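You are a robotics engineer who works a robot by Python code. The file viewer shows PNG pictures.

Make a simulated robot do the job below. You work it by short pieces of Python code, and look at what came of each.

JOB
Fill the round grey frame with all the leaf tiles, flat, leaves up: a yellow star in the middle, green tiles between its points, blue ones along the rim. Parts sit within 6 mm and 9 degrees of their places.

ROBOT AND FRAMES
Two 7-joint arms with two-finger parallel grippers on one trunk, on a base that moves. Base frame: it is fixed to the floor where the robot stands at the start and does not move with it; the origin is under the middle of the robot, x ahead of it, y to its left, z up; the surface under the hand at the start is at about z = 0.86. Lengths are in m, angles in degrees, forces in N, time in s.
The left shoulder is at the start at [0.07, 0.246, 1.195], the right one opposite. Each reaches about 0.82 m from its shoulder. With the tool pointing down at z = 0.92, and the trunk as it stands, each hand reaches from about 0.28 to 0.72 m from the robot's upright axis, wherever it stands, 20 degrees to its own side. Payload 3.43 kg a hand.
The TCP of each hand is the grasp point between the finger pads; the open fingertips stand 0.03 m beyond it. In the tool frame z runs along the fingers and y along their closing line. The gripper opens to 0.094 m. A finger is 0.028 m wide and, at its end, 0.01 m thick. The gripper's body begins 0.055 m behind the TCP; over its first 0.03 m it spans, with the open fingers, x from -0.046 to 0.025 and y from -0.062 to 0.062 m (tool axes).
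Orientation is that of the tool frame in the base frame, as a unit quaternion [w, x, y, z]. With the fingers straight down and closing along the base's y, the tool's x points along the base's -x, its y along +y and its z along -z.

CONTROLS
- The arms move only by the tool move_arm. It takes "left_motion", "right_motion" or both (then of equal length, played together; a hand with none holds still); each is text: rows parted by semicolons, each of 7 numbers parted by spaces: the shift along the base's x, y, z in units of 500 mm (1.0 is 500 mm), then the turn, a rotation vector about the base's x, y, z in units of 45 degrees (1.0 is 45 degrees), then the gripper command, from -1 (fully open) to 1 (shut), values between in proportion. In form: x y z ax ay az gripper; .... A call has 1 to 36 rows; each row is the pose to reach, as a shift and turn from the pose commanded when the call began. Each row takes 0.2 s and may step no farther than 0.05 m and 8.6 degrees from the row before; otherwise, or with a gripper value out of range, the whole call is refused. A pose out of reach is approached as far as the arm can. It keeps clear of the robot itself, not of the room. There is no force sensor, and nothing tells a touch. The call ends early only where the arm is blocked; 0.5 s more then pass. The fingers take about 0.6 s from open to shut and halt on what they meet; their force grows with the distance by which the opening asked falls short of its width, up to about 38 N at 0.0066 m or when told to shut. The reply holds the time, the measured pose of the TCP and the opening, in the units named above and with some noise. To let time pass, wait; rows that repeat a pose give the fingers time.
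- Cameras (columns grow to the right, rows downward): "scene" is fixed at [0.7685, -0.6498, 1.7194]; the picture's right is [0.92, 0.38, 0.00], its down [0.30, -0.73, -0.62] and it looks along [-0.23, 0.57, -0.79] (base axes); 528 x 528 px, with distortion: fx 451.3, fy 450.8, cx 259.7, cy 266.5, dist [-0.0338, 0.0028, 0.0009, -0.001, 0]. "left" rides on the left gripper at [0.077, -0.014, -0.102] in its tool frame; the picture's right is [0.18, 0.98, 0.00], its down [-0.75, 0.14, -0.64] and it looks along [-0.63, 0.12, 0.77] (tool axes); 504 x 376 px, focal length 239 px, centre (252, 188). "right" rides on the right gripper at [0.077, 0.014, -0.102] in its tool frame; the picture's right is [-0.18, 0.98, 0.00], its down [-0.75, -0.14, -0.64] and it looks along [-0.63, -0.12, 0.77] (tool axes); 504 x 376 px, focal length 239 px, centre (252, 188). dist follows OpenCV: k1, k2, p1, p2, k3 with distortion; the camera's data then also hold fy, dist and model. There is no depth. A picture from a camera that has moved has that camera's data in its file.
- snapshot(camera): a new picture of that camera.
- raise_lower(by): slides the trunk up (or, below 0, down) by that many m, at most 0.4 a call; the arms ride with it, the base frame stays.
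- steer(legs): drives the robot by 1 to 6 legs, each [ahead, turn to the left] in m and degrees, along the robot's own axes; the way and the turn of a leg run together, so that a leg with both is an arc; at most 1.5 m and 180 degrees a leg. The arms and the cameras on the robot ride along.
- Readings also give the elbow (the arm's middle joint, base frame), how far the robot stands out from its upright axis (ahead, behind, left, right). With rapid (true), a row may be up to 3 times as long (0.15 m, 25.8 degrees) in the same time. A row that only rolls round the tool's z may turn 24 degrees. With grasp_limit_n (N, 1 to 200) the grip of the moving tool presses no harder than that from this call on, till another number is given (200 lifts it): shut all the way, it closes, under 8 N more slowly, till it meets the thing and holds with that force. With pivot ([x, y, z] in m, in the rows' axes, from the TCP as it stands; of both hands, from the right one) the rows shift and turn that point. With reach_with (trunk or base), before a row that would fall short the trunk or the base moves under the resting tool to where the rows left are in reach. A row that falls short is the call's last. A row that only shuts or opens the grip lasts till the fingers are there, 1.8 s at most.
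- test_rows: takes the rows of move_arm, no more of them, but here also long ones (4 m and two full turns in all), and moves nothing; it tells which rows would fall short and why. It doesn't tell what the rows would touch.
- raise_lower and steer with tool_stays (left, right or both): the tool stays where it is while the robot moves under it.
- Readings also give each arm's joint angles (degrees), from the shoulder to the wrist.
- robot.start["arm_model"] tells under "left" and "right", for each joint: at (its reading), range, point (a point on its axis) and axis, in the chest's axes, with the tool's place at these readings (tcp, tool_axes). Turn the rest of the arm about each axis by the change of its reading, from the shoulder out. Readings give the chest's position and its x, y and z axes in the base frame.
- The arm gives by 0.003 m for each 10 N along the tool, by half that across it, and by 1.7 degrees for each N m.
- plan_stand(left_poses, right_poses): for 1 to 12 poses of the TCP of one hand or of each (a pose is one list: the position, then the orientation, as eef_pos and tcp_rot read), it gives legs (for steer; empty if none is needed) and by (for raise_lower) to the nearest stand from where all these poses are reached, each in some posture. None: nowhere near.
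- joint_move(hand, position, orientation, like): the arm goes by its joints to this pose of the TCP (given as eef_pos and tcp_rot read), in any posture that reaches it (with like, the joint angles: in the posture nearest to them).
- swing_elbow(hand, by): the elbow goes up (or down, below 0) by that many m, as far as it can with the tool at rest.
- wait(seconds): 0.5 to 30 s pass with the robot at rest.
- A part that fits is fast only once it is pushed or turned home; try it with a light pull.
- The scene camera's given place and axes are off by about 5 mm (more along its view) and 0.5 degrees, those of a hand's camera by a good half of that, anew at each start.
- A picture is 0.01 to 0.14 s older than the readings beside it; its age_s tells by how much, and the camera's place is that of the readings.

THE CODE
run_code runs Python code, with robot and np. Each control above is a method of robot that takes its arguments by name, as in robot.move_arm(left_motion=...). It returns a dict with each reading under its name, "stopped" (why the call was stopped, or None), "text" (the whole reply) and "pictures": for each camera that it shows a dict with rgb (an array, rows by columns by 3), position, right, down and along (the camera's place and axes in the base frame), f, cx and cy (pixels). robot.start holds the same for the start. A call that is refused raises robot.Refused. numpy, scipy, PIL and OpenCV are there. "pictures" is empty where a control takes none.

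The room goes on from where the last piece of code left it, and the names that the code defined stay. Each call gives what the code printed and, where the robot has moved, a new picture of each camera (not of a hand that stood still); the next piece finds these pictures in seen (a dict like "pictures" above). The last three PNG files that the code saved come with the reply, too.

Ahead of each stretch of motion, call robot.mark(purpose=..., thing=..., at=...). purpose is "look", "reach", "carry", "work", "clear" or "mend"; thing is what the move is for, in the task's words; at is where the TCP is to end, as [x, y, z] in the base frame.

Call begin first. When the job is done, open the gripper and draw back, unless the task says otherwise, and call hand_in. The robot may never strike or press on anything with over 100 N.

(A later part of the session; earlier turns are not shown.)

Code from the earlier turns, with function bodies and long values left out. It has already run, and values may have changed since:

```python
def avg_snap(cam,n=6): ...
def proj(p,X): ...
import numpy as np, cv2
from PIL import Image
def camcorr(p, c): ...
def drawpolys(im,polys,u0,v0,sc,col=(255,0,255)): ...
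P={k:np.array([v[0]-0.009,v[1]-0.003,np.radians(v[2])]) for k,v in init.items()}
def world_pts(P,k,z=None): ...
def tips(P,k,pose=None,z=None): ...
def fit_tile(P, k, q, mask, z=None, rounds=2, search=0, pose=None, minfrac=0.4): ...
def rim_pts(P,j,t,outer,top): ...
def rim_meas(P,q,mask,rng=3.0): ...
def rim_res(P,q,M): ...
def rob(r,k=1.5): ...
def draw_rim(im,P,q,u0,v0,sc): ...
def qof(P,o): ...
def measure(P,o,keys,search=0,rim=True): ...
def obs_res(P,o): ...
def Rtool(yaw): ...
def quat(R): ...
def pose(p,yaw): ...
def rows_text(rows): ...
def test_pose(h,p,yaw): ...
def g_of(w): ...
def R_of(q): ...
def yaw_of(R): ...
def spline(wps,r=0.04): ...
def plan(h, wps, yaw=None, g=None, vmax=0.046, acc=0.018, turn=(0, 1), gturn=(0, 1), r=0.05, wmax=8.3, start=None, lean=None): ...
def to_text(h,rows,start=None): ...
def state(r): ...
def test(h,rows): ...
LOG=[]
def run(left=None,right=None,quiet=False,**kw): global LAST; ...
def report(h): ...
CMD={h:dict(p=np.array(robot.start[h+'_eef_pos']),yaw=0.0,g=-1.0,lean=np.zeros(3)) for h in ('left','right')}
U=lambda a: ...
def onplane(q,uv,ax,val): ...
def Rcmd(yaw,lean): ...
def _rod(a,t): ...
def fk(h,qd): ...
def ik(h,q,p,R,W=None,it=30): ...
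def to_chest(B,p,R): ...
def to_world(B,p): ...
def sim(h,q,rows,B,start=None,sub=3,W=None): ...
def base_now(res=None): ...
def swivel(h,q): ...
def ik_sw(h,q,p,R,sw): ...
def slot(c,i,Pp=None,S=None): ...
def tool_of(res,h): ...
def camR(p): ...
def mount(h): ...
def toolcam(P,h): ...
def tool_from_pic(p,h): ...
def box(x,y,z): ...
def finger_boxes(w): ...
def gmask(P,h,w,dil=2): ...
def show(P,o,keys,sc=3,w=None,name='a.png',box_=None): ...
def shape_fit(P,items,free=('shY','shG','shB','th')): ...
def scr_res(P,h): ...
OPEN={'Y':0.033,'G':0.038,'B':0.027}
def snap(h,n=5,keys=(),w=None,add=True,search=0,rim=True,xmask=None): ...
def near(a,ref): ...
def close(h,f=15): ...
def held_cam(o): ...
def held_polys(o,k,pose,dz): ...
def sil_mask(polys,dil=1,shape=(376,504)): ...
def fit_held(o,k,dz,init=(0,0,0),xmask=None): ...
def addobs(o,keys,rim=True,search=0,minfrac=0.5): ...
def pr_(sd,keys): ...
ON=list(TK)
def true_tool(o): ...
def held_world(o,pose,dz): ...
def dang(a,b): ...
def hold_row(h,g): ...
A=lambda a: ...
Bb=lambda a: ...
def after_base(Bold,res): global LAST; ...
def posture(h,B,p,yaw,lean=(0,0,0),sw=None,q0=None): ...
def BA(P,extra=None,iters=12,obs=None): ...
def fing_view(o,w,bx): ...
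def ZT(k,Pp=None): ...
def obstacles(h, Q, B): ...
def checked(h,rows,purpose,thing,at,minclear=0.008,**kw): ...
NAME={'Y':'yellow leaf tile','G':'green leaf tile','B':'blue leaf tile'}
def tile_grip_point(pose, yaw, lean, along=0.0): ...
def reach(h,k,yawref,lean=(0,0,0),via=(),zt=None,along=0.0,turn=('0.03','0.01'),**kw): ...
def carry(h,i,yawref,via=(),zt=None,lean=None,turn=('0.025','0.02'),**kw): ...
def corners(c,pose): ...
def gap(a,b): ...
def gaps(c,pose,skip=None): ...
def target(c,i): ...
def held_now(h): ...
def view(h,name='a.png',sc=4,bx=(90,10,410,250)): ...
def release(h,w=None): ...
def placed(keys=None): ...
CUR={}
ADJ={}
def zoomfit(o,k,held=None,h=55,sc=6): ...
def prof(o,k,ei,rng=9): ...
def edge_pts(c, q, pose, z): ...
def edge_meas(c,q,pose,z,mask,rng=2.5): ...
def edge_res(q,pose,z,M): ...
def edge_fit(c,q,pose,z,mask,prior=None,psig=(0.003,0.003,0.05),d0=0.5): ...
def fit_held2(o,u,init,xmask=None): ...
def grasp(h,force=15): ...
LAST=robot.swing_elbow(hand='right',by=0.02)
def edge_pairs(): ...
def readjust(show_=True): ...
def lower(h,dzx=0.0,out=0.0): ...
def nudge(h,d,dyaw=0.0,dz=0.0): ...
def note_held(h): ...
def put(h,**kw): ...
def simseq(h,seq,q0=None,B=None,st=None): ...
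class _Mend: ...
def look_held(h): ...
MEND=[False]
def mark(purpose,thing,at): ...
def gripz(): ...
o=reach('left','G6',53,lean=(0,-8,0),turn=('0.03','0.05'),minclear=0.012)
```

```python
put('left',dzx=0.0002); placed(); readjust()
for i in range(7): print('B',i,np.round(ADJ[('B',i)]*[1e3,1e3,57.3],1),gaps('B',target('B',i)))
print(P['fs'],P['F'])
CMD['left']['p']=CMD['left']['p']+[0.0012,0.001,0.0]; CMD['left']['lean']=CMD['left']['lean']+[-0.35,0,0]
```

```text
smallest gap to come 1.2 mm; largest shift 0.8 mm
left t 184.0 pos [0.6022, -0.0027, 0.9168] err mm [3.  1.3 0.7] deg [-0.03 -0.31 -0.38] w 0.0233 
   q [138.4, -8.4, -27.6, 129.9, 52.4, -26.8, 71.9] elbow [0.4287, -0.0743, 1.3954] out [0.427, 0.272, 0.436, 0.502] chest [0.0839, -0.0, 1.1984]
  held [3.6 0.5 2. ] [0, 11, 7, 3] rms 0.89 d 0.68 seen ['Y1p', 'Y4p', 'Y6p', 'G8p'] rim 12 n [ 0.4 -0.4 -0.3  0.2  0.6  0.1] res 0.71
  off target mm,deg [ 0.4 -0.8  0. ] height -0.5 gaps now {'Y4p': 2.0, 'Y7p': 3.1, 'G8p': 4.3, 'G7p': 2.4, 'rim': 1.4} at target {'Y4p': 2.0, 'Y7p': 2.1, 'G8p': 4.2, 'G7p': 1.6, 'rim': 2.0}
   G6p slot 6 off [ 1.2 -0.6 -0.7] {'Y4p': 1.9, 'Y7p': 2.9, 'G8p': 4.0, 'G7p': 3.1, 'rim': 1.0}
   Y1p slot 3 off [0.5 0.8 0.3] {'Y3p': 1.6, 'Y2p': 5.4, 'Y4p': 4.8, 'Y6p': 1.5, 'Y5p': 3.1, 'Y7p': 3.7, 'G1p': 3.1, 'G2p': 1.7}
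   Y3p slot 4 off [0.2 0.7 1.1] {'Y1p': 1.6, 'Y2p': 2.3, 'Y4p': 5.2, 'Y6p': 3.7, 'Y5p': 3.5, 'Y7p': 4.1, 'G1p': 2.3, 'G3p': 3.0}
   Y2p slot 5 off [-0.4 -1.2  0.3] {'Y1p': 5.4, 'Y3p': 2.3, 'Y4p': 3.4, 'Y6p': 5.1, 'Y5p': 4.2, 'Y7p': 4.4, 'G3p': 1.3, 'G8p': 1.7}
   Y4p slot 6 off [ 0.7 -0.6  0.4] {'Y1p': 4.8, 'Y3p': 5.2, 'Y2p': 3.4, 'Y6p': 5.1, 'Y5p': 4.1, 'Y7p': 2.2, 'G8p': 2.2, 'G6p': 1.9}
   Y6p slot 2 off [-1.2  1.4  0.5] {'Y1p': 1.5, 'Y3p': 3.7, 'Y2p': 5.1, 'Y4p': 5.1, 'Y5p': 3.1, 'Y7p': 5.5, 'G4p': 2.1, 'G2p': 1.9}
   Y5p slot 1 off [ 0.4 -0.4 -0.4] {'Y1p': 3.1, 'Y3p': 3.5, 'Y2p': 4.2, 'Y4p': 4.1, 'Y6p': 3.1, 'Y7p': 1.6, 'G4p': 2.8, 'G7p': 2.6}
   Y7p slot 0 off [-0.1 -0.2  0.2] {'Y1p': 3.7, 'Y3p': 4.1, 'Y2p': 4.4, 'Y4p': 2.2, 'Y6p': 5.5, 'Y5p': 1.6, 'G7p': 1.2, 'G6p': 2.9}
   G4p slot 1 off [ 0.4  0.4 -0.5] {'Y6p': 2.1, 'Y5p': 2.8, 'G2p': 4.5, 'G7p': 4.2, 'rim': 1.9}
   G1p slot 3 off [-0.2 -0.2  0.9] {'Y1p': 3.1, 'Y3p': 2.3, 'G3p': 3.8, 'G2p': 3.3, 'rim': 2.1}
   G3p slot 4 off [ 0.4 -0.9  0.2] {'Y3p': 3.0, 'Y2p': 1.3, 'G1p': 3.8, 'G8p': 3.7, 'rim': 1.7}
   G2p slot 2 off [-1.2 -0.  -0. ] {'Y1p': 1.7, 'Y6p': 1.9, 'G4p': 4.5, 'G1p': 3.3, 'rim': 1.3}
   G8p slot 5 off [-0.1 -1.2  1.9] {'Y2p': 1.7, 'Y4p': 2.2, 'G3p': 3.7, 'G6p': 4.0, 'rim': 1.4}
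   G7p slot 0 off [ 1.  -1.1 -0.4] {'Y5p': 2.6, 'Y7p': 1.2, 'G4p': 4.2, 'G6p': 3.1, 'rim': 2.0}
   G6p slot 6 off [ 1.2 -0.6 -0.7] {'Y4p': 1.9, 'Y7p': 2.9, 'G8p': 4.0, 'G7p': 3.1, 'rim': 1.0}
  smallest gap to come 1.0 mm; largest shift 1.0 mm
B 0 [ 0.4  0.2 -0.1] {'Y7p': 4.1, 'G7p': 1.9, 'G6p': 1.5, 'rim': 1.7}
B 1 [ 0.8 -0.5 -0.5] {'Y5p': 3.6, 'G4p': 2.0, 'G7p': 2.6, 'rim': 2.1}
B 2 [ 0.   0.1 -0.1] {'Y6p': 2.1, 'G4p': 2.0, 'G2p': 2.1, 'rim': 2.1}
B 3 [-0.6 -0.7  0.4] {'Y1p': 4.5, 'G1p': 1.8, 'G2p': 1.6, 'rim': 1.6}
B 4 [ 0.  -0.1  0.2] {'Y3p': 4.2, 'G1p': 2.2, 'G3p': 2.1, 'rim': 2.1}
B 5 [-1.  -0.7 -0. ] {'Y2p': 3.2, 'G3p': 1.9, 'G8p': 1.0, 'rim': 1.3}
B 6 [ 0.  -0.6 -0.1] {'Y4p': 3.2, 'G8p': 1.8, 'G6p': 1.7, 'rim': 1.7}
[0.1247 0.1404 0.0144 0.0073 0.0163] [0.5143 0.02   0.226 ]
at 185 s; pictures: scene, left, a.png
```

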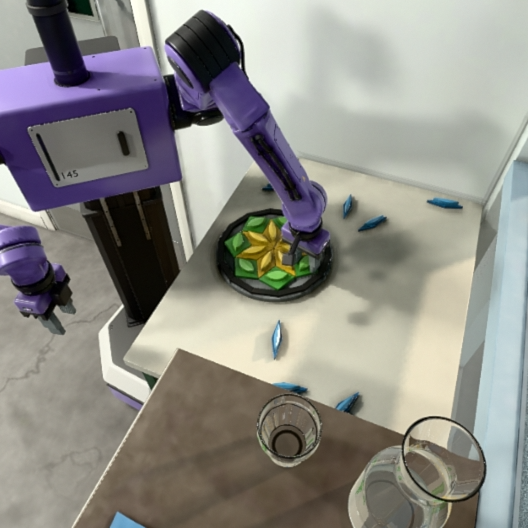

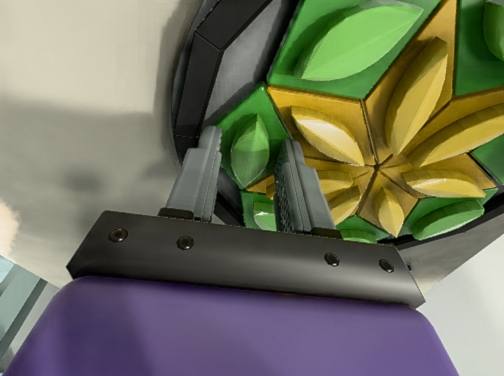

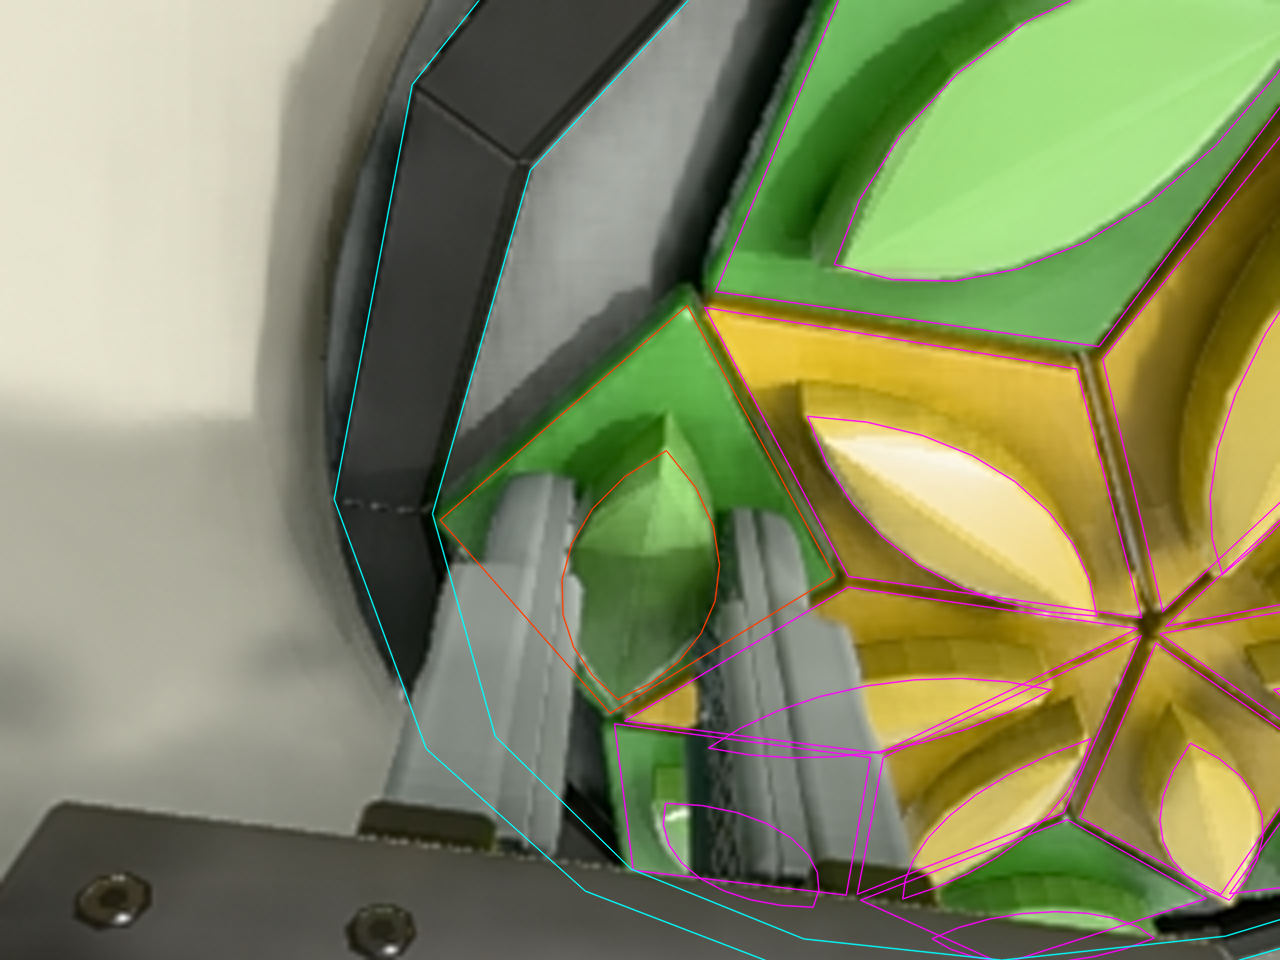

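```python
r=robot.snapshot(camera='scene'); im=r['pictures']['scene']['rgb']
Image.fromarray(im).resize((1056,1056),Image.LANCZOS).save('a.png')
r=robot.snapshot(camera='left'); im=r['pictures']['left']['rgb']
Image.fromarray(im).resize((1008,752),Image.LANCZOS).save('b.png')
placed()
print(CMD); print(ON); print({k:np.round(P[k],4) for k in P if k.startswith('sh') or k in('fs','F','th','z0')})
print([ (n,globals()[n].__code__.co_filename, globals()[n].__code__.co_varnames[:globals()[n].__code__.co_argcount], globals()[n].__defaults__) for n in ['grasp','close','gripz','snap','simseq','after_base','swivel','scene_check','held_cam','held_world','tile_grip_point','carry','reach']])
```

```text
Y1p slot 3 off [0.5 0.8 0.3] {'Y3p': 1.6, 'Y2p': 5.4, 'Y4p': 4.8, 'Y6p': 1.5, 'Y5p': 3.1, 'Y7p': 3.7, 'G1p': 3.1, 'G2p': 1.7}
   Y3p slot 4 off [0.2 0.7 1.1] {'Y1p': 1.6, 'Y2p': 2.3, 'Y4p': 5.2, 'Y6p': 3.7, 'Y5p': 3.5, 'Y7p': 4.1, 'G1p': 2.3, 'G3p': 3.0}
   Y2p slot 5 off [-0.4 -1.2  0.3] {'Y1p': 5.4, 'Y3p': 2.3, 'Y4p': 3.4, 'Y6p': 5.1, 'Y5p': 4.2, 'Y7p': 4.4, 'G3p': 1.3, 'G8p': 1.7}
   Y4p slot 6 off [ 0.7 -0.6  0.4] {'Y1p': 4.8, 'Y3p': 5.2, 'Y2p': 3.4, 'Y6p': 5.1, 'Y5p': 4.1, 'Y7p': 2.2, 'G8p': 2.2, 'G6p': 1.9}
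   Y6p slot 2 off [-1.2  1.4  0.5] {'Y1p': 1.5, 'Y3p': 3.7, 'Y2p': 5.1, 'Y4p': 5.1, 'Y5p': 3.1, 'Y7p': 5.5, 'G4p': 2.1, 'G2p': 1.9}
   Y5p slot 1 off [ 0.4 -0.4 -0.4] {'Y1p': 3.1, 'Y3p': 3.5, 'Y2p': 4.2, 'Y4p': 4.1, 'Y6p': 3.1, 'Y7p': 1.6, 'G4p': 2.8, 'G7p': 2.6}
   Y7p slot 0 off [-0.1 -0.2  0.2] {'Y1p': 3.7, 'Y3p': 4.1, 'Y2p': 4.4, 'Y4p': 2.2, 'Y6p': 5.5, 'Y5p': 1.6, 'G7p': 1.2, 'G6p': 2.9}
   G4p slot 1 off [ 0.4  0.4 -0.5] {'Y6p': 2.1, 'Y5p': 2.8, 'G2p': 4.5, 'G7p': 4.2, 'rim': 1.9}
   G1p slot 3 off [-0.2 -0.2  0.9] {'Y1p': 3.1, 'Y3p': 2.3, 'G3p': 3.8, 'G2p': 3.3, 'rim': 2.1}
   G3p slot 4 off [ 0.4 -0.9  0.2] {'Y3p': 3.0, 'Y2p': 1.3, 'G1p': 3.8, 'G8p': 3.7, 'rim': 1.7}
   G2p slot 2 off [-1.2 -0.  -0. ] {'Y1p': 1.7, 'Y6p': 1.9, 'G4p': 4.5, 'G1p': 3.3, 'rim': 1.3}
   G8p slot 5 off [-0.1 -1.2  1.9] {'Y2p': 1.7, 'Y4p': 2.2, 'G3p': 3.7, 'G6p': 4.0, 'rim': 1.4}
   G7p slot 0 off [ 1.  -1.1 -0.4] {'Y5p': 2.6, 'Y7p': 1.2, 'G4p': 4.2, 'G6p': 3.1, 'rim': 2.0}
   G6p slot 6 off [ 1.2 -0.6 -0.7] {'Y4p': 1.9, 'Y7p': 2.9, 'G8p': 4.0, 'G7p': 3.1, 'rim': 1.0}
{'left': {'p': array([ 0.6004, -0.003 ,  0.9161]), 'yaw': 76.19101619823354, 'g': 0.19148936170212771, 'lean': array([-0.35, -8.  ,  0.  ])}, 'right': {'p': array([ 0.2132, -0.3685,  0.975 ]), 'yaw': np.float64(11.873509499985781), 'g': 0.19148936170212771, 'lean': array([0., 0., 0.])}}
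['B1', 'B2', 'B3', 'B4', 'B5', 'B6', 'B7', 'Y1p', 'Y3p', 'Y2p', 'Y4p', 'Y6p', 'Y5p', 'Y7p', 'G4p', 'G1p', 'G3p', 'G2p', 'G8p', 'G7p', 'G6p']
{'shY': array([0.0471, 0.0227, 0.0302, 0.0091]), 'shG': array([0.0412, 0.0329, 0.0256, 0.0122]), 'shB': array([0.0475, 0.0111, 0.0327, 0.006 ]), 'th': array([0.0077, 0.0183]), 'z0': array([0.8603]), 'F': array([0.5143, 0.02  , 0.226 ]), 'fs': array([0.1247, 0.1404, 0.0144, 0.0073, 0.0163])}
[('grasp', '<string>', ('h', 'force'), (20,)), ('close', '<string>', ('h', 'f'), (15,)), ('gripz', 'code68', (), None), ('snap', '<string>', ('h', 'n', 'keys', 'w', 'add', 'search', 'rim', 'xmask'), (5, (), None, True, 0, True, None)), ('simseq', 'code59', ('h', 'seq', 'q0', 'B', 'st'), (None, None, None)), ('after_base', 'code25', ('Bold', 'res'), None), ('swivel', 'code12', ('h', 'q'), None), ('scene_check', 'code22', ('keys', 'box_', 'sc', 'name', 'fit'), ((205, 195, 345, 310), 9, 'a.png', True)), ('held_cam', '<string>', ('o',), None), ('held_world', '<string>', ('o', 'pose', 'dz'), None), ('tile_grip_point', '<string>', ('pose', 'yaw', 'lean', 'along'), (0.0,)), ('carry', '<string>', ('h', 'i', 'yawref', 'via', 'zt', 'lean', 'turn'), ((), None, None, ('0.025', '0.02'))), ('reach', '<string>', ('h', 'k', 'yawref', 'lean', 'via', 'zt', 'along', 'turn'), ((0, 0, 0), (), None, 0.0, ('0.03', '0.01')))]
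at 185 s; pictures: a.png, b.png
```

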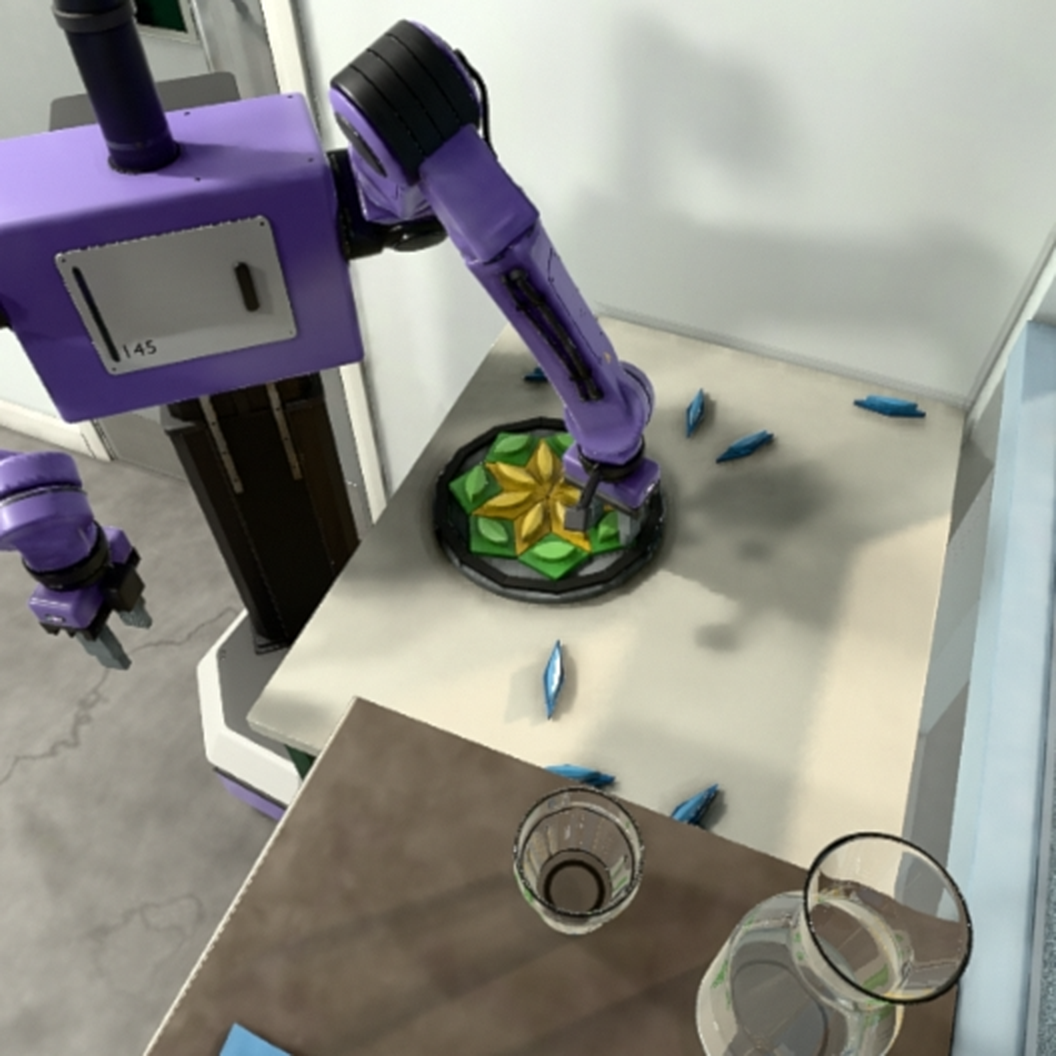

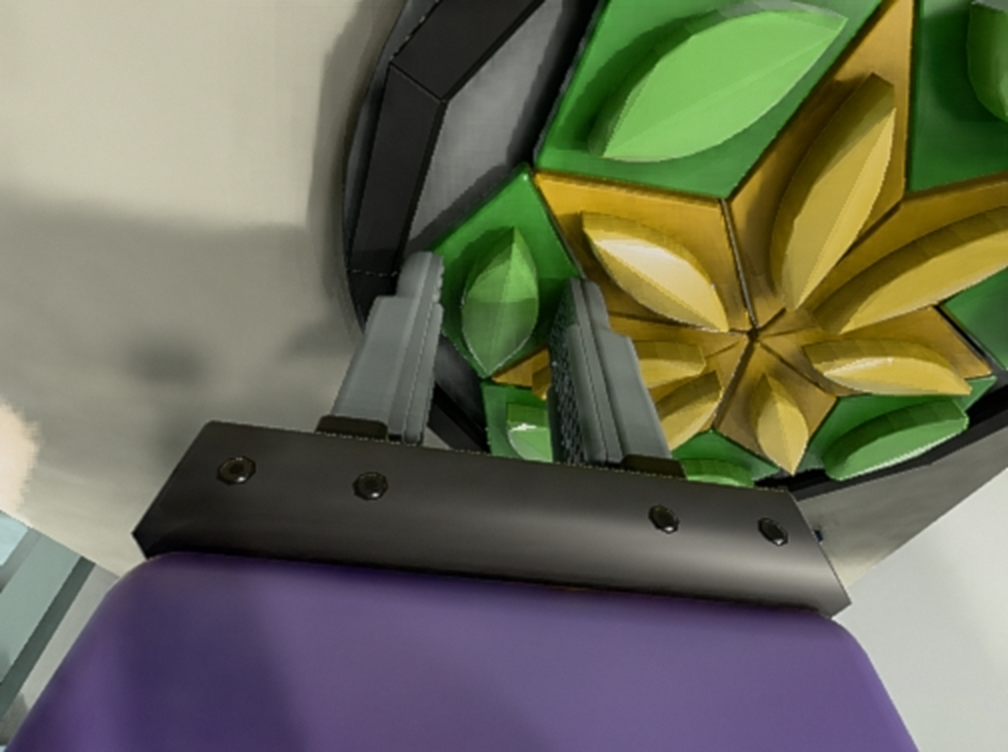

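```python
o=reach('left','B2',94)
im=show(P,o,['B2','B3'],sc=4,name='a.png',box_=(90,10,410,250))
```

```text
reach 9 rows; sim end [152.  28. -69. 121.  46. -32.  49.] clear wall,counter,glass [0.111, 0.236, 0.31] 
left t 187.1 pos [0.6375, 0.2491, 0.9346] err mm [0.6 0.3 1.7] deg [-0.16 -0.17 -0.27] w 0.0267 
   q [153.0, 28.1, -68.9, 121.8, 44.5, -32.0, 48.8] elbow [0.5149, 0.116, 1.4111] out [0.42, 0.272, 0.637, 0.502] chest [0.0831, 0.0004, 1.1983]
  seen ['B2', 'B3'] moved mm [-0.  -0.3 -0.3] n [ 0.   0.1 -0.3 -0.1 -0.3  0.4]
at 187 s; pictures: scene, left, a.png
```

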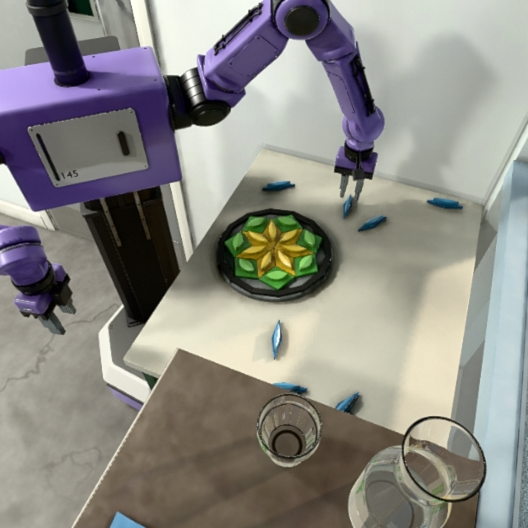

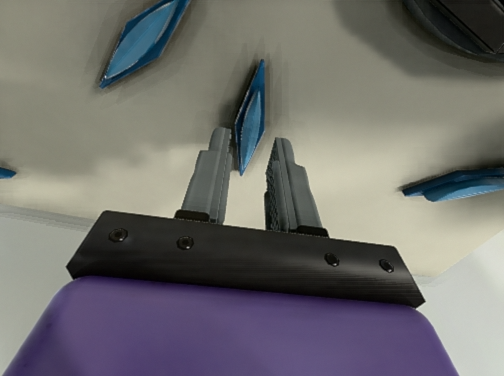

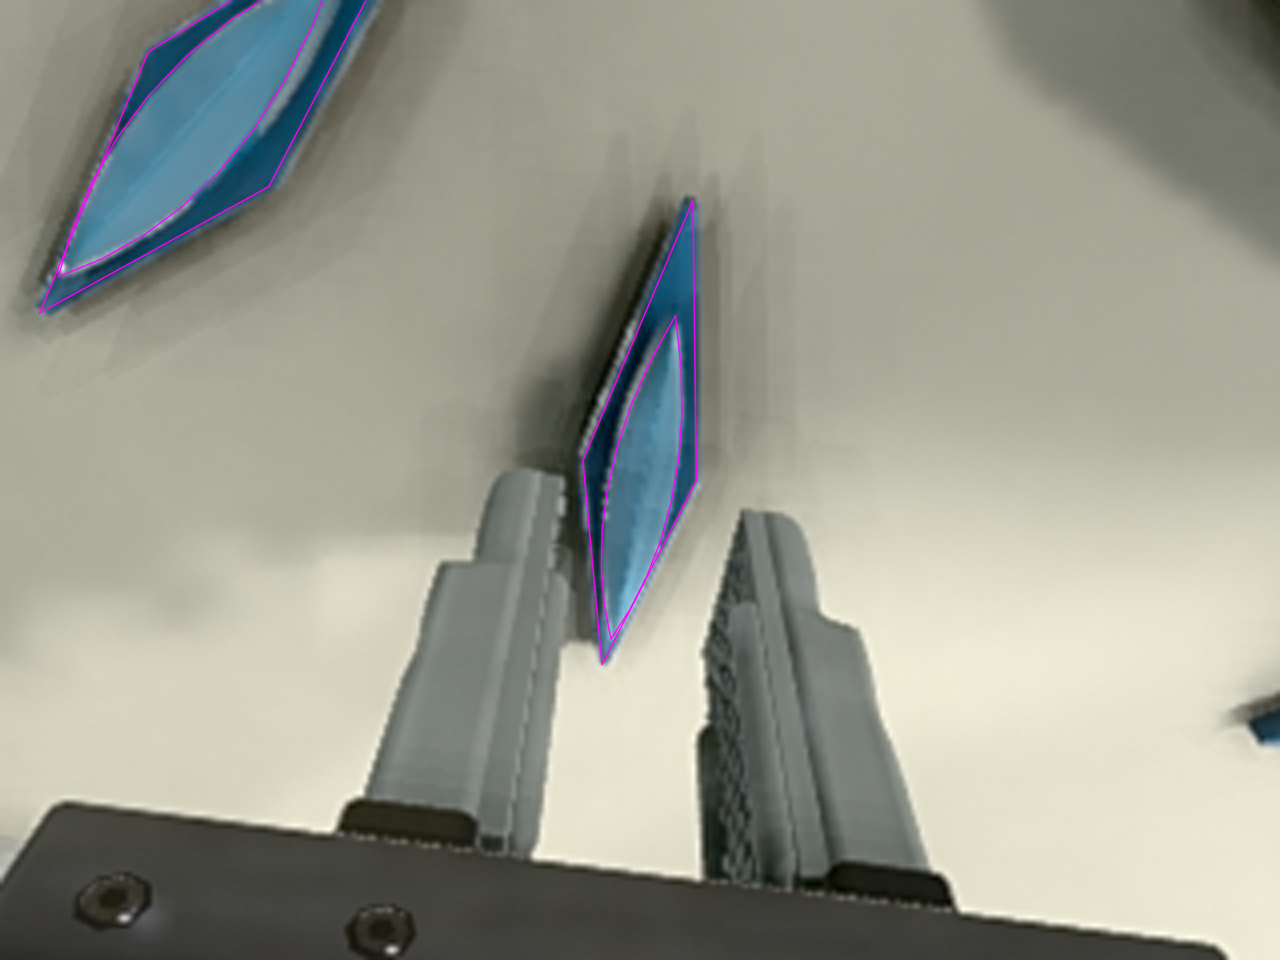

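```python
grasp('left')
u=CUR['left']
def heldview(h,o,pose,name,sc=6,bx=(160,40,340,230)):
    u=CUR[h]; im=np.array(Image.fromarray(np.clip(o['pic']['rgb'],0,255).astype(np.uint8)[bx[1]:bx[3],bx[0]:bx[2]]).resize(((bx[2]-bx[0])*sc,(bx[3]-bx[1])*sc),Image.BICUBIC))
    drawpolys(im,held_polys(o,u['k'],pose,u['dz']),bx[0],bx[1],sc,(255,60,0)); Image.fromarray(im).save(name)
heldview('left',u['og'],u['held'][-1],'a.png')
```

```text
correction mm [  0.  -0. -34.] deg -0.3 true z - cmd 1.3
  before closing: colour [-1.4  0.2 -0.4] edges [-0.7  0.2 -0.4] [1, 11, 11, 7] 0.87 expected [0. 0. 0.]
left t 189.7 pos [0.6361, 0.2496, 0.9] err mm [-0.8  0.8  1.1] deg [ 0.01 -0.16 -0.  ] w 0.0107 
   q [151.6, 34.4, -66.2, 119.8, 44.3, -26.4, 45.9] elbow [0.5363, 0.1364, 1.3878] out [0.42, 0.272, 0.637, 0.502] chest [0.0827, 0.0001, 1.1983]
  held [-0.7 -0.3 -0.2] [0, 8, 9, 0] rms 0.3 d 0.78
at 190 s; pictures: scene, left, a.png
```

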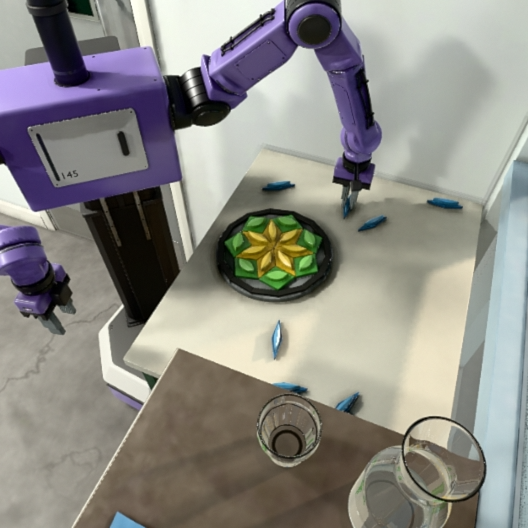

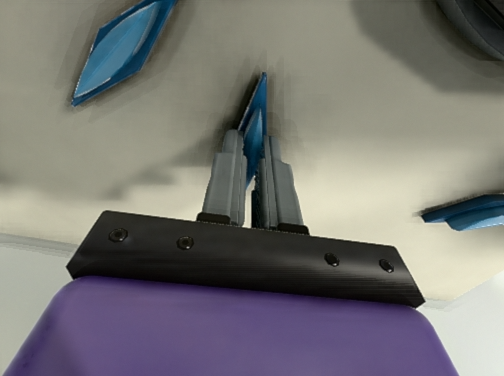

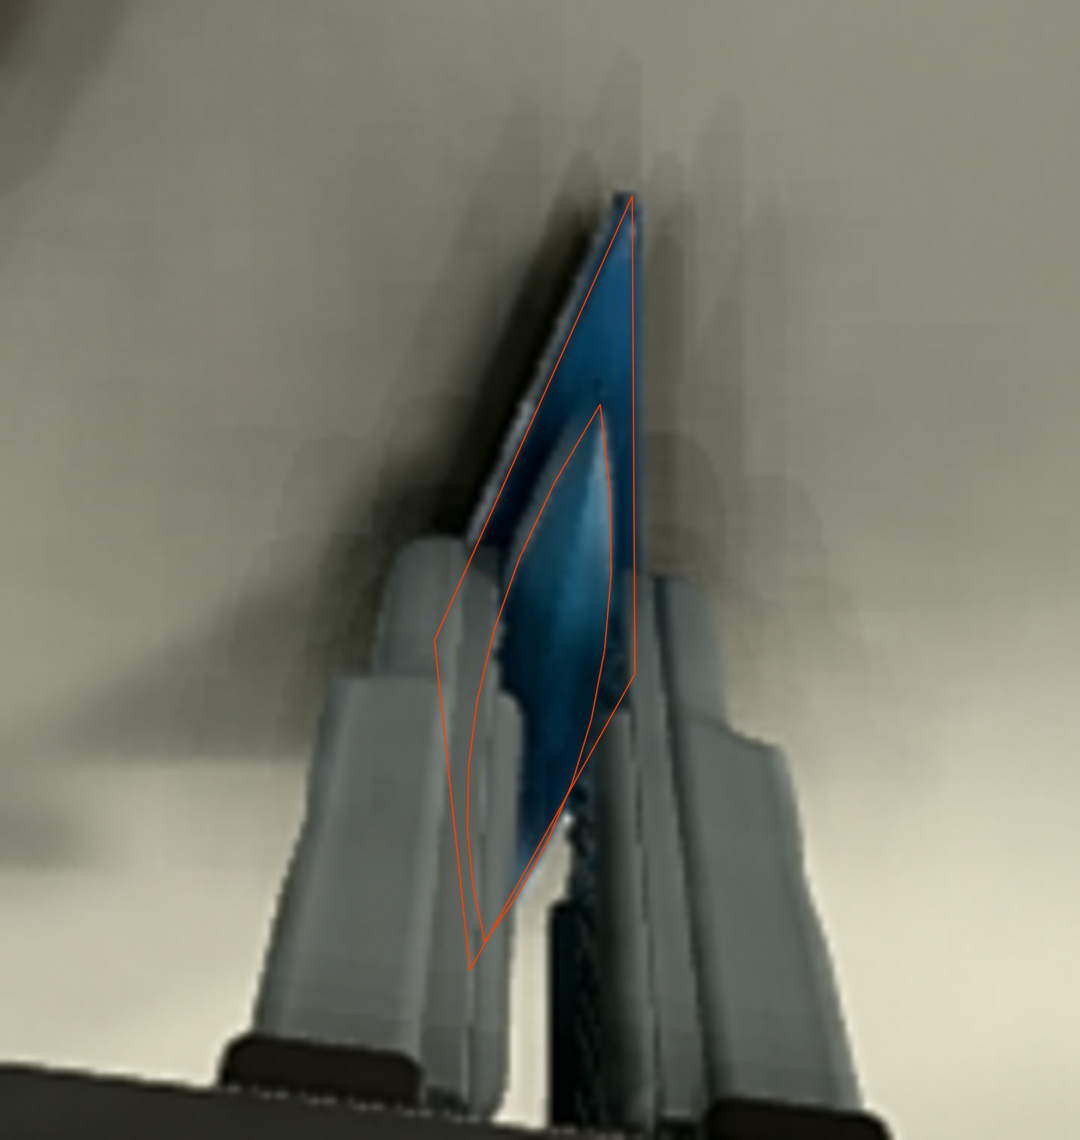

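```python
HOVP=0.0125
readjust()
o=carry('left',0,103)
```

```text
smallest gap to come 1.0 mm; largest shift 1.0 mm
carry 9 rows; sim end [142.   4. -38. 129.  57. -30.  80.] clear wall,counter,glass [0.111, 0.299, 0.352] 
left t 192.1 pos [0.6238, 0.0451, 0.928] err mm [ 1.  -0.7  0.3] deg [0.   0.   0.09] w 0.0 
   q [142.8, 4.6, -38.0, 129.7, 56.5, -29.3, 80.3] elbow [0.4729, -0.0162, 1.4122] out [0.42, 0.272, 0.496, 0.502] chest [0.0828, 0.0001, 1.1983]
Traceback (most recent call last):
  File "code81", line 3, in <module>
    o=carry('left',0,103)
  File "code64", line 11, in look_held
    assert LAST[h+'_grip_width']>0.008,'tile lost'
           ^^^^^^^^^^^^^^^^^^^^^^^^^^^
AssertionError: tile lost
at 192 s; pictures: scene, left
```

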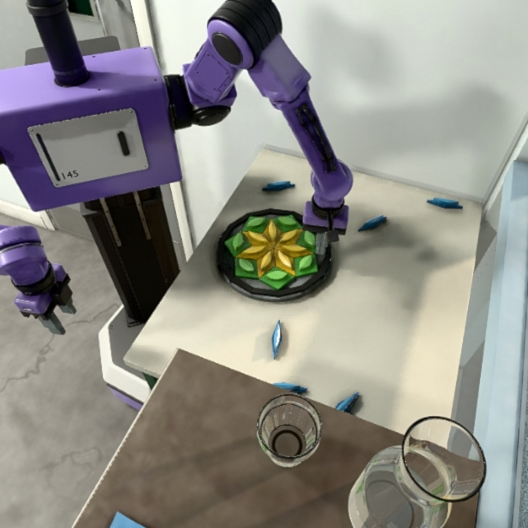

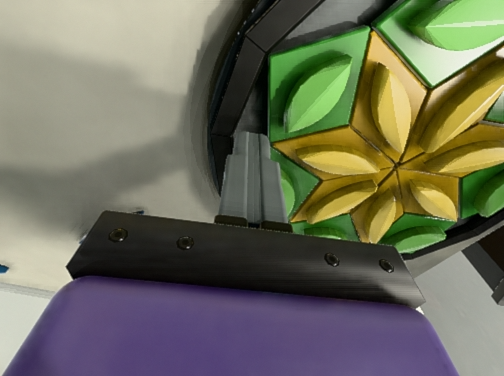

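```python
ps=avg_snap('scene',6); im=np.clip(ps['rgb'],0,255).astype(np.uint8)
Image.fromarray(im[150:330,240:480]).resize((1200,900),Image.BICUBIC).save('a.png')
pl=avg_snap('left',5); Image.fromarray(np.clip(pl['rgb'],0,255).astype(np.uint8)).resize((1512,1128),Image.BICUBIC).save('b.png')
print(LAST['text'])
print(LOG[-2][2]); 
qs=camcorr(ps,P['c_scene']) if 'c_scene' in P else ps
for k in ['B2','B3','B4','B1']: print(k,proj(qs,np.r_[P[k][:2],0.87]))
o=snap('left'); q=qof(P,o) if 'n%d'%o['id'] in P else camcorr(o['pic'],P['c_left'])
for k in ['B2','B3','B4','B1']: print(k,proj(q,tips(P,k)))
```

```text
time_s: 192.1
left_eef_pos: [0.6238, 0.0451, 0.928]
left_tcp_rot: [0.0, 0.783, -0.622, 0.0]
left_grip_width: 0.0
left_joint angles: [142.8, 4.6, -38.0, 129.7, 56.5, -29.3, 80.3]
left_elbow: [0.4729, -0.0162, 1.4122]
right_eef_pos: [0.2133, -0.3682, 0.9762]
right_tcp_rot: [0.001, -0.104, 0.995, 0.002]
right_grip_width: 0.0382
right_joint angles: [124.4, 42.6, 50.2, 130.8, -58.7, -74.4, 35.9]
right_elbow: [-0.0703, -0.4804, 1.3106]
left joints allow a turn about the tool's z of: [340.0, -100.0]
trunk travel left (down, up): [-0.778, 0.062]
robot x, y, heading: [0.0847, 0.0007, -50.0]
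stands out: [0.42, 0.272, 0.496, 0.502]
chest position: [0.0828, 0.0001, 1.1983]
chest axes: [[0.6441, -0.7649, 0.0], [0.7649, 0.6441, 0.0002], [-0.0001, -0.0001, 1.0]]
{'stopped': None, 'time_s': 189.7, 'left_eef_pos': [0.6361, 0.2496, 0.9], 'left_tcp_rot': [-0.001, 0.735, -0.679, 0.001], 'left_grip_width': 0.0107, 'left_joint angles': [151.6, 34.4, -66.2, 119.8, 44.3, -26.4, 45.9], 'left_elbow': [0.5363, 0.1364, 1.3878], 'right_eef_pos': [0.2132, -0.3682, 0.9761], 'right_tcp_rot': [0.001, -0.104, 0.995, 0.002], 'right_grip_width': 0.0382, 'right_joint angles': [124.4, 42.6, 50.2, 130.8, -58.7, -74.4, 35.9], 'right_elbow': [-0.0703, -0.4804, 1.3106], "left joints allow a turn about the tool's z of": [250.0, -140.0], 'trunk travel left (down, up)': [-0.778, 0.062], 'robot x, y, heading': [0.0847, 0.0007, -50.0], 'stands out': [0.42, 0.272, 0.637, 0.502], 'chest position': [0.0827, 0.0001, 1.1983], 'chest axes': [[0.6441, -0.765, 0.0], [0.765, 0.6441, 0.0003], [-0.0002, -0.0002, 1.0]]}
B2 [347.366  204.6679]
B3 [372.6288 222.1673]
B4 [444.8293 202.4097]
B1 [278.2779 185.2287]
B2 [[177.3198 252.9463]
 [170.227  281.3242]]
B3 [[ 85.1957 242.2481]
 [129.3442 222.852 ]]
B4 [[-73.804  264.366 ]
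 [ -9.8597 273.2111]]
B1 [[288.0923 301.4311]
 [334.5733 298.3584]]
at 192 s; pictures: a.png, b.png
```

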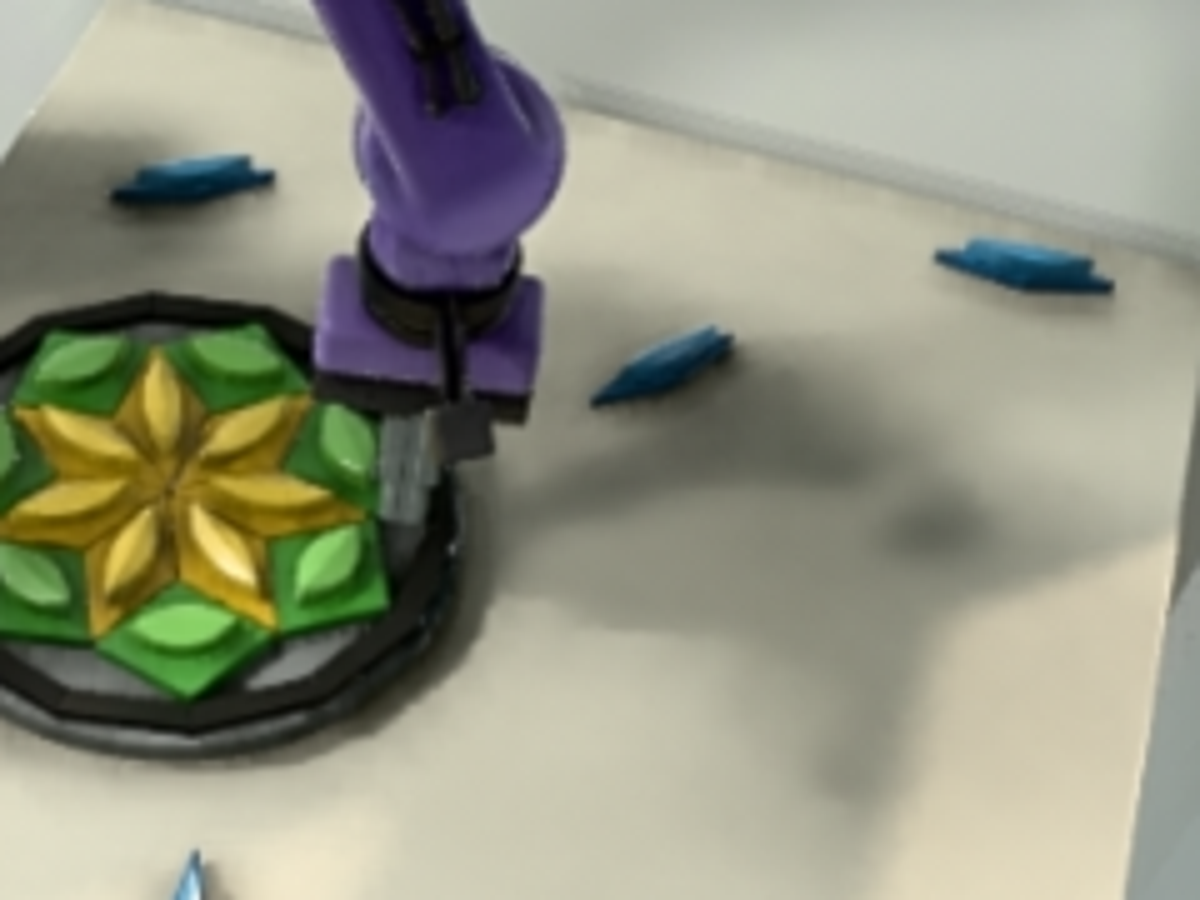

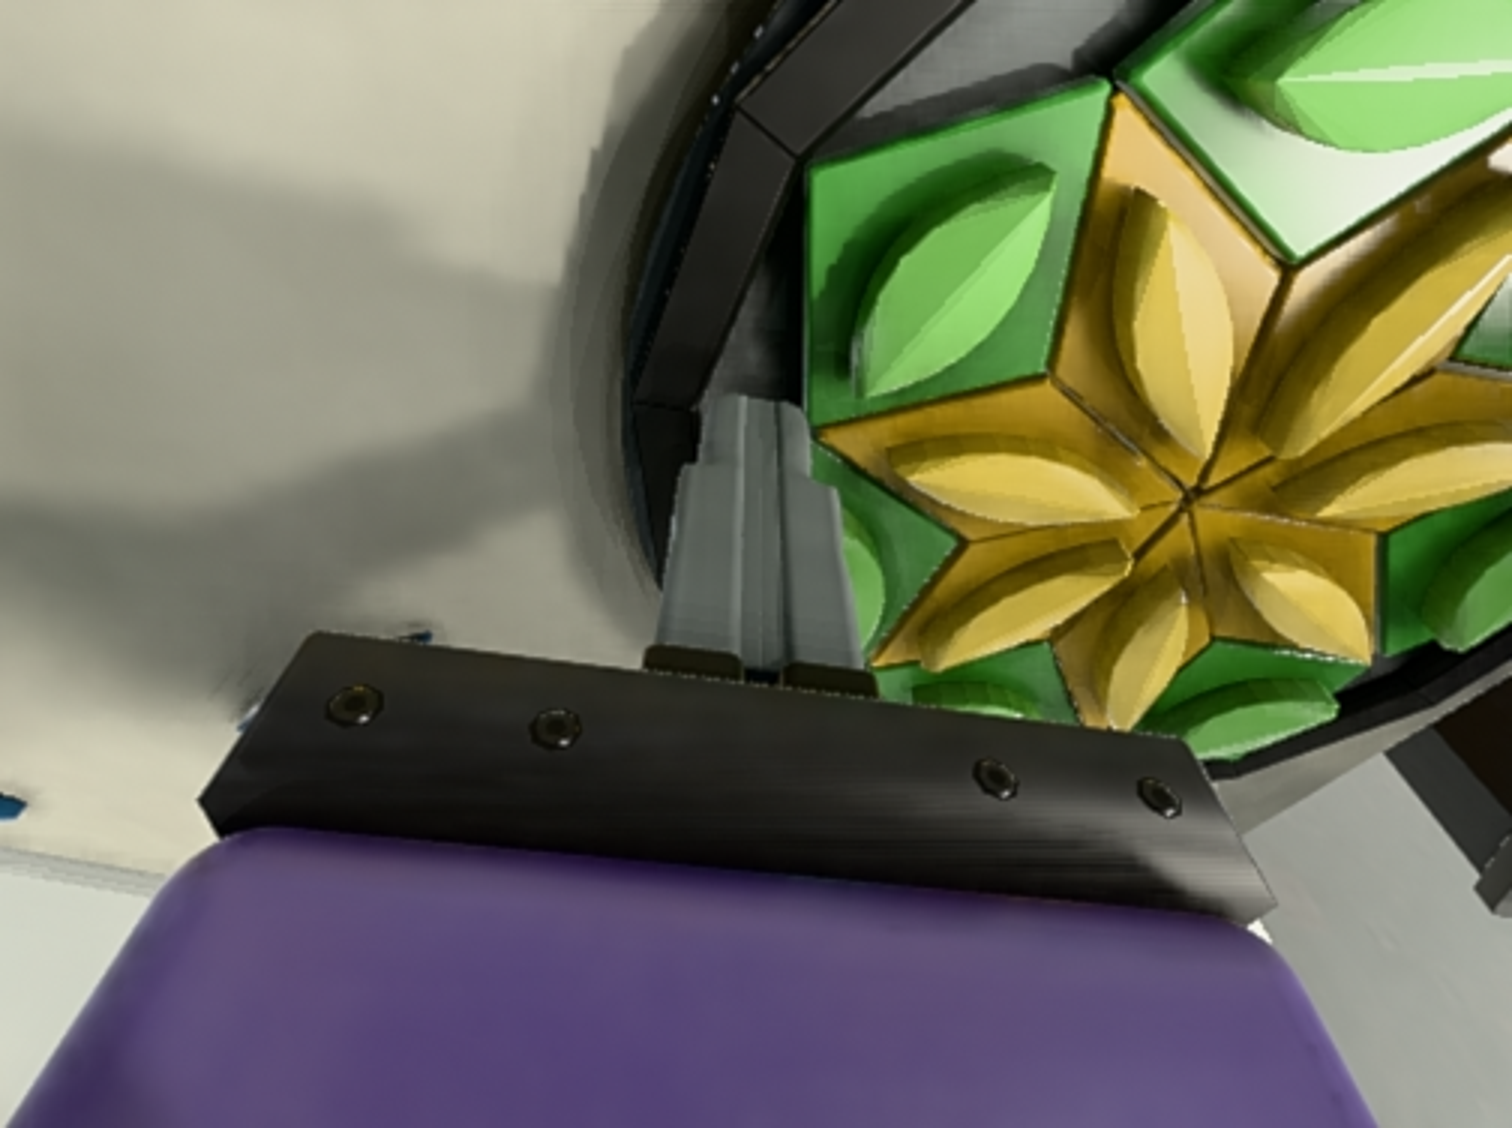

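```python
prev={}
for t,cm,r in LOG:
    for h in ('left','right'):
        if cm[h]['g']>0.99: print(round(t,1),h,np.round(cm[h]['p'],4),round(cm[h]['yaw']),'w',r[h+'_grip_width'],'z read',r[h+'_eef_pos'][2])
Image.fromarray(np.clip(pl['rgb'],0,255).astype(np.uint8)[205:245,225:285]).resize((900,600),Image.BICUBIC).save('a.png')
def ray(q,uv,z):
    d=q['along']+q['right']*(uv[0]-q['cx'])/q['f']+q['down']*(uv[1]-q['cy'])/q['f']; return q['position']+d*(z-q['position'][2])/d[2]
print(ray(q,(254,226),0.868))
```

```text
7.6 left [0.5505 0.2392 0.9005] -62 w 0.0173 z read 0.8997
10.6 left [0.4682 0.0303 0.9433] -13 w 0.0172 z read 0.9441
12.0 left [0.469  0.0302 0.9147] -13 w 0.0172 z read 0.9161
22.3 right [ 0.7463 -0.0498  0.8994] 25 w 0.0174 z read 0.9005
25.0 right [ 0.4757 -0.0103  0.9323] 39 w 0.0173 z read 0.9338
26.1 right [ 0.4758 -0.0087  0.9153] 39 w 0.0173 z read 0.9171
31.7 right [0.7338 0.0496 0.8993] 16 w 0.0173 z read 0.9004
34.6 right [ 0.5142 -0.0286  0.9323] 89 w 0.0173 z read 0.9317
36.0 right [ 0.5121 -0.0272  0.9155] 89 w 0.0173 z read 0.916
41.7 right [ 0.6846 -0.186   0.8995] 110 w 0.0172 z read 0.901
44.2 right [ 0.555  -0.0109  0.9326] 140 w 0.0171 z read 0.9323
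46.0 right [ 0.5513 -0.0094  0.9156] 143 w 0.0171 z read 0.916
59.2 right [ 0.912  -0.1643  0.8996] 73 w 0.0173 z read 0.9004
62.6 right [0.4926 0.0642 0.9326] 116 w 0.0172 z read 0.9326
63.9 right [0.4915 0.0665 0.9157] 116 w 0.0172 z read 0.916
70.2 right [ 0.8813 -0.0116  0.8995] 30 w 0.0173 z read 0.8997
73.3 right [0.5347 0.0642 0.9329] 64 w 0.0172 z read 0.9334
74.7 right [0.5368 0.0649 0.9158] 64 w 0.0172 z read 0.9171
81.5 right [ 0.8948 -0.2906  0.8997] -8 w 0.0169 z read 0.9
85.2 right [0.5637 0.0315 0.9328] 13 w 0.0169 z read 0.9314
86.5 right [0.5641 0.0315 0.9153] 13 w 0.0169 z read 0.9149
87.1 right [0.5625 0.0309 0.9153] 13 w 0.0169 z read 0.9153
93.2 right [ 0.8029 -0.16    0.8997] -11 w 0.0232 z read 0.9
96.4 right [0.515  0.1097 0.9328] 0 w 0.0232 z read 0.933
97.7 right [0.516  0.1094 0.9154] 0 w 0.0232 z read 0.9152
108.7 right [ 0.4093 -0.1826  0.8996] -88 w 0.023 z read 0.8995
111.4 right [0.4274 0.0005 0.9329] -76 w 0.023 z read 0.9342
112.8 right [0.4274 0.0009 0.9155] -76 w 0.023 z read 0.9166
118.6 right [ 0.4705 -0.2881  0.8996] -9 w 0.0233 z read 0.9005
120.9 right [ 0.4748 -0.0602  0.9329] -25 w 0.0233 z read 0.9336
122.3 right [ 0.4758 -0.0604  0.9155] -25 w 0.0233 z read 0.9153
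127.3 right [ 0.5121 -0.1811  0.8997] 12 w 0.0232 z read 0.9009
129.8 right [0.4431 0.0755 0.9329] 52 w 0.0232 z read 0.9358
131.2 right [0.4428 0.0771 0.9155] 52 w 0.0232 z read 0.9179
145.5 left [0.8516 0.2317 0.8996] 34 w 0.0231 z read 0.8996
148.8 left [ 0.5535 -0.0619  0.9328] 27 w 0.0001 z read 0.9333
154.4 left [0.8351 0.2133 0.8981] 33 w 0.0231 z read 0.9009
157.7 left [ 0.5536 -0.0611  0.932 ] 27 w 0.0231 z read 0.9326
159.0 left [ 0.5524 -0.0614  0.9157] 26 w 0.0231 z read 0.9157
166.1 left [0.4377 0.3432 0.8986] -8 w 0.0231 z read 0.8995
170.0 left [0.5846 0.076  0.9317] -51 w 0.0231 z read 0.9321
171.1 left [0.5836 0.074  0.9151] -52 w 0.0231 z read 0.9166
179.2 left [0.7202 0.3434 0.8997] 53 w 0.0233 z read 0.9017
182.9 left [ 0.601  -0.0028  0.9329] 76 w 0.0233 z read 0.9342
184.0 left [ 0.5992 -0.004   0.9161] 76 w 0.0233 z read 0.9168
189.7 left [0.6369 0.2488 0.8989] 95 w 0.0107 z read 0.9
192.1 left [0.6228 0.0458 0.9277] 103 w 0.0 z read 0.928
[0.5771 0.1401 0.868 ]
at 192 s; pictures: a.png
```

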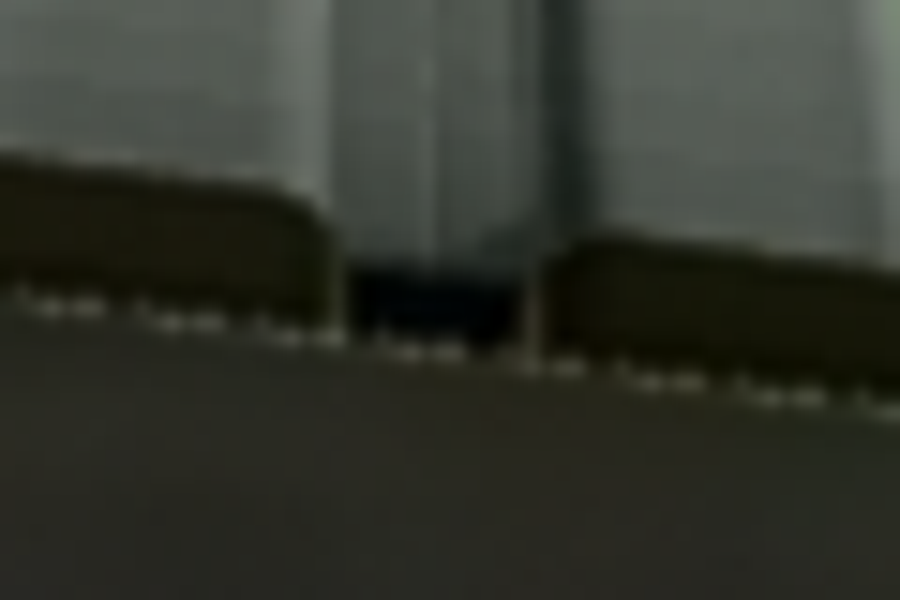

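```python
MEND[0]=True
h='left'; c=CMD[h]
tg=np.array([0.636,0.222,0.955])
rows=plan(h,[[c['p'][0],c['p'][1],0.958],tg],yaw=95,g=g_of(OPEN['B']),turn=('0.03','0.01'),gturn=('0.03',0.8))
checked(h,rows,'mend',NAME['B'],tg)
o=snap(h); Image.fromarray(np.clip(o['pic']['rgb'],0,255).astype(np.uint8)).resize((1512,1128),Image.BICUBIC).save('a.png')
```

```text
mend 7 rows; sim end [153.  22. -66. 125.  45. -35.  54.] clear wall,counter,glass [0.138, 0.299, 0.352] 
left t 194.0 pos [0.6362, 0.2219, 0.9557] err mm [ 0.2 -0.1  0.7] deg [-0.33  0.15 -0.06] w 0.0269 
   q [152.3, 21.3, -66.8, 124.8, 45.9, -35.6, 53.7] elbow [0.5026, 0.0879, 1.4207] out [0.42, 0.272, 0.62, 0.502] chest [0.0831, 0.0003, 1.1986]
at 194 s; pictures: scene, left, a.png
```

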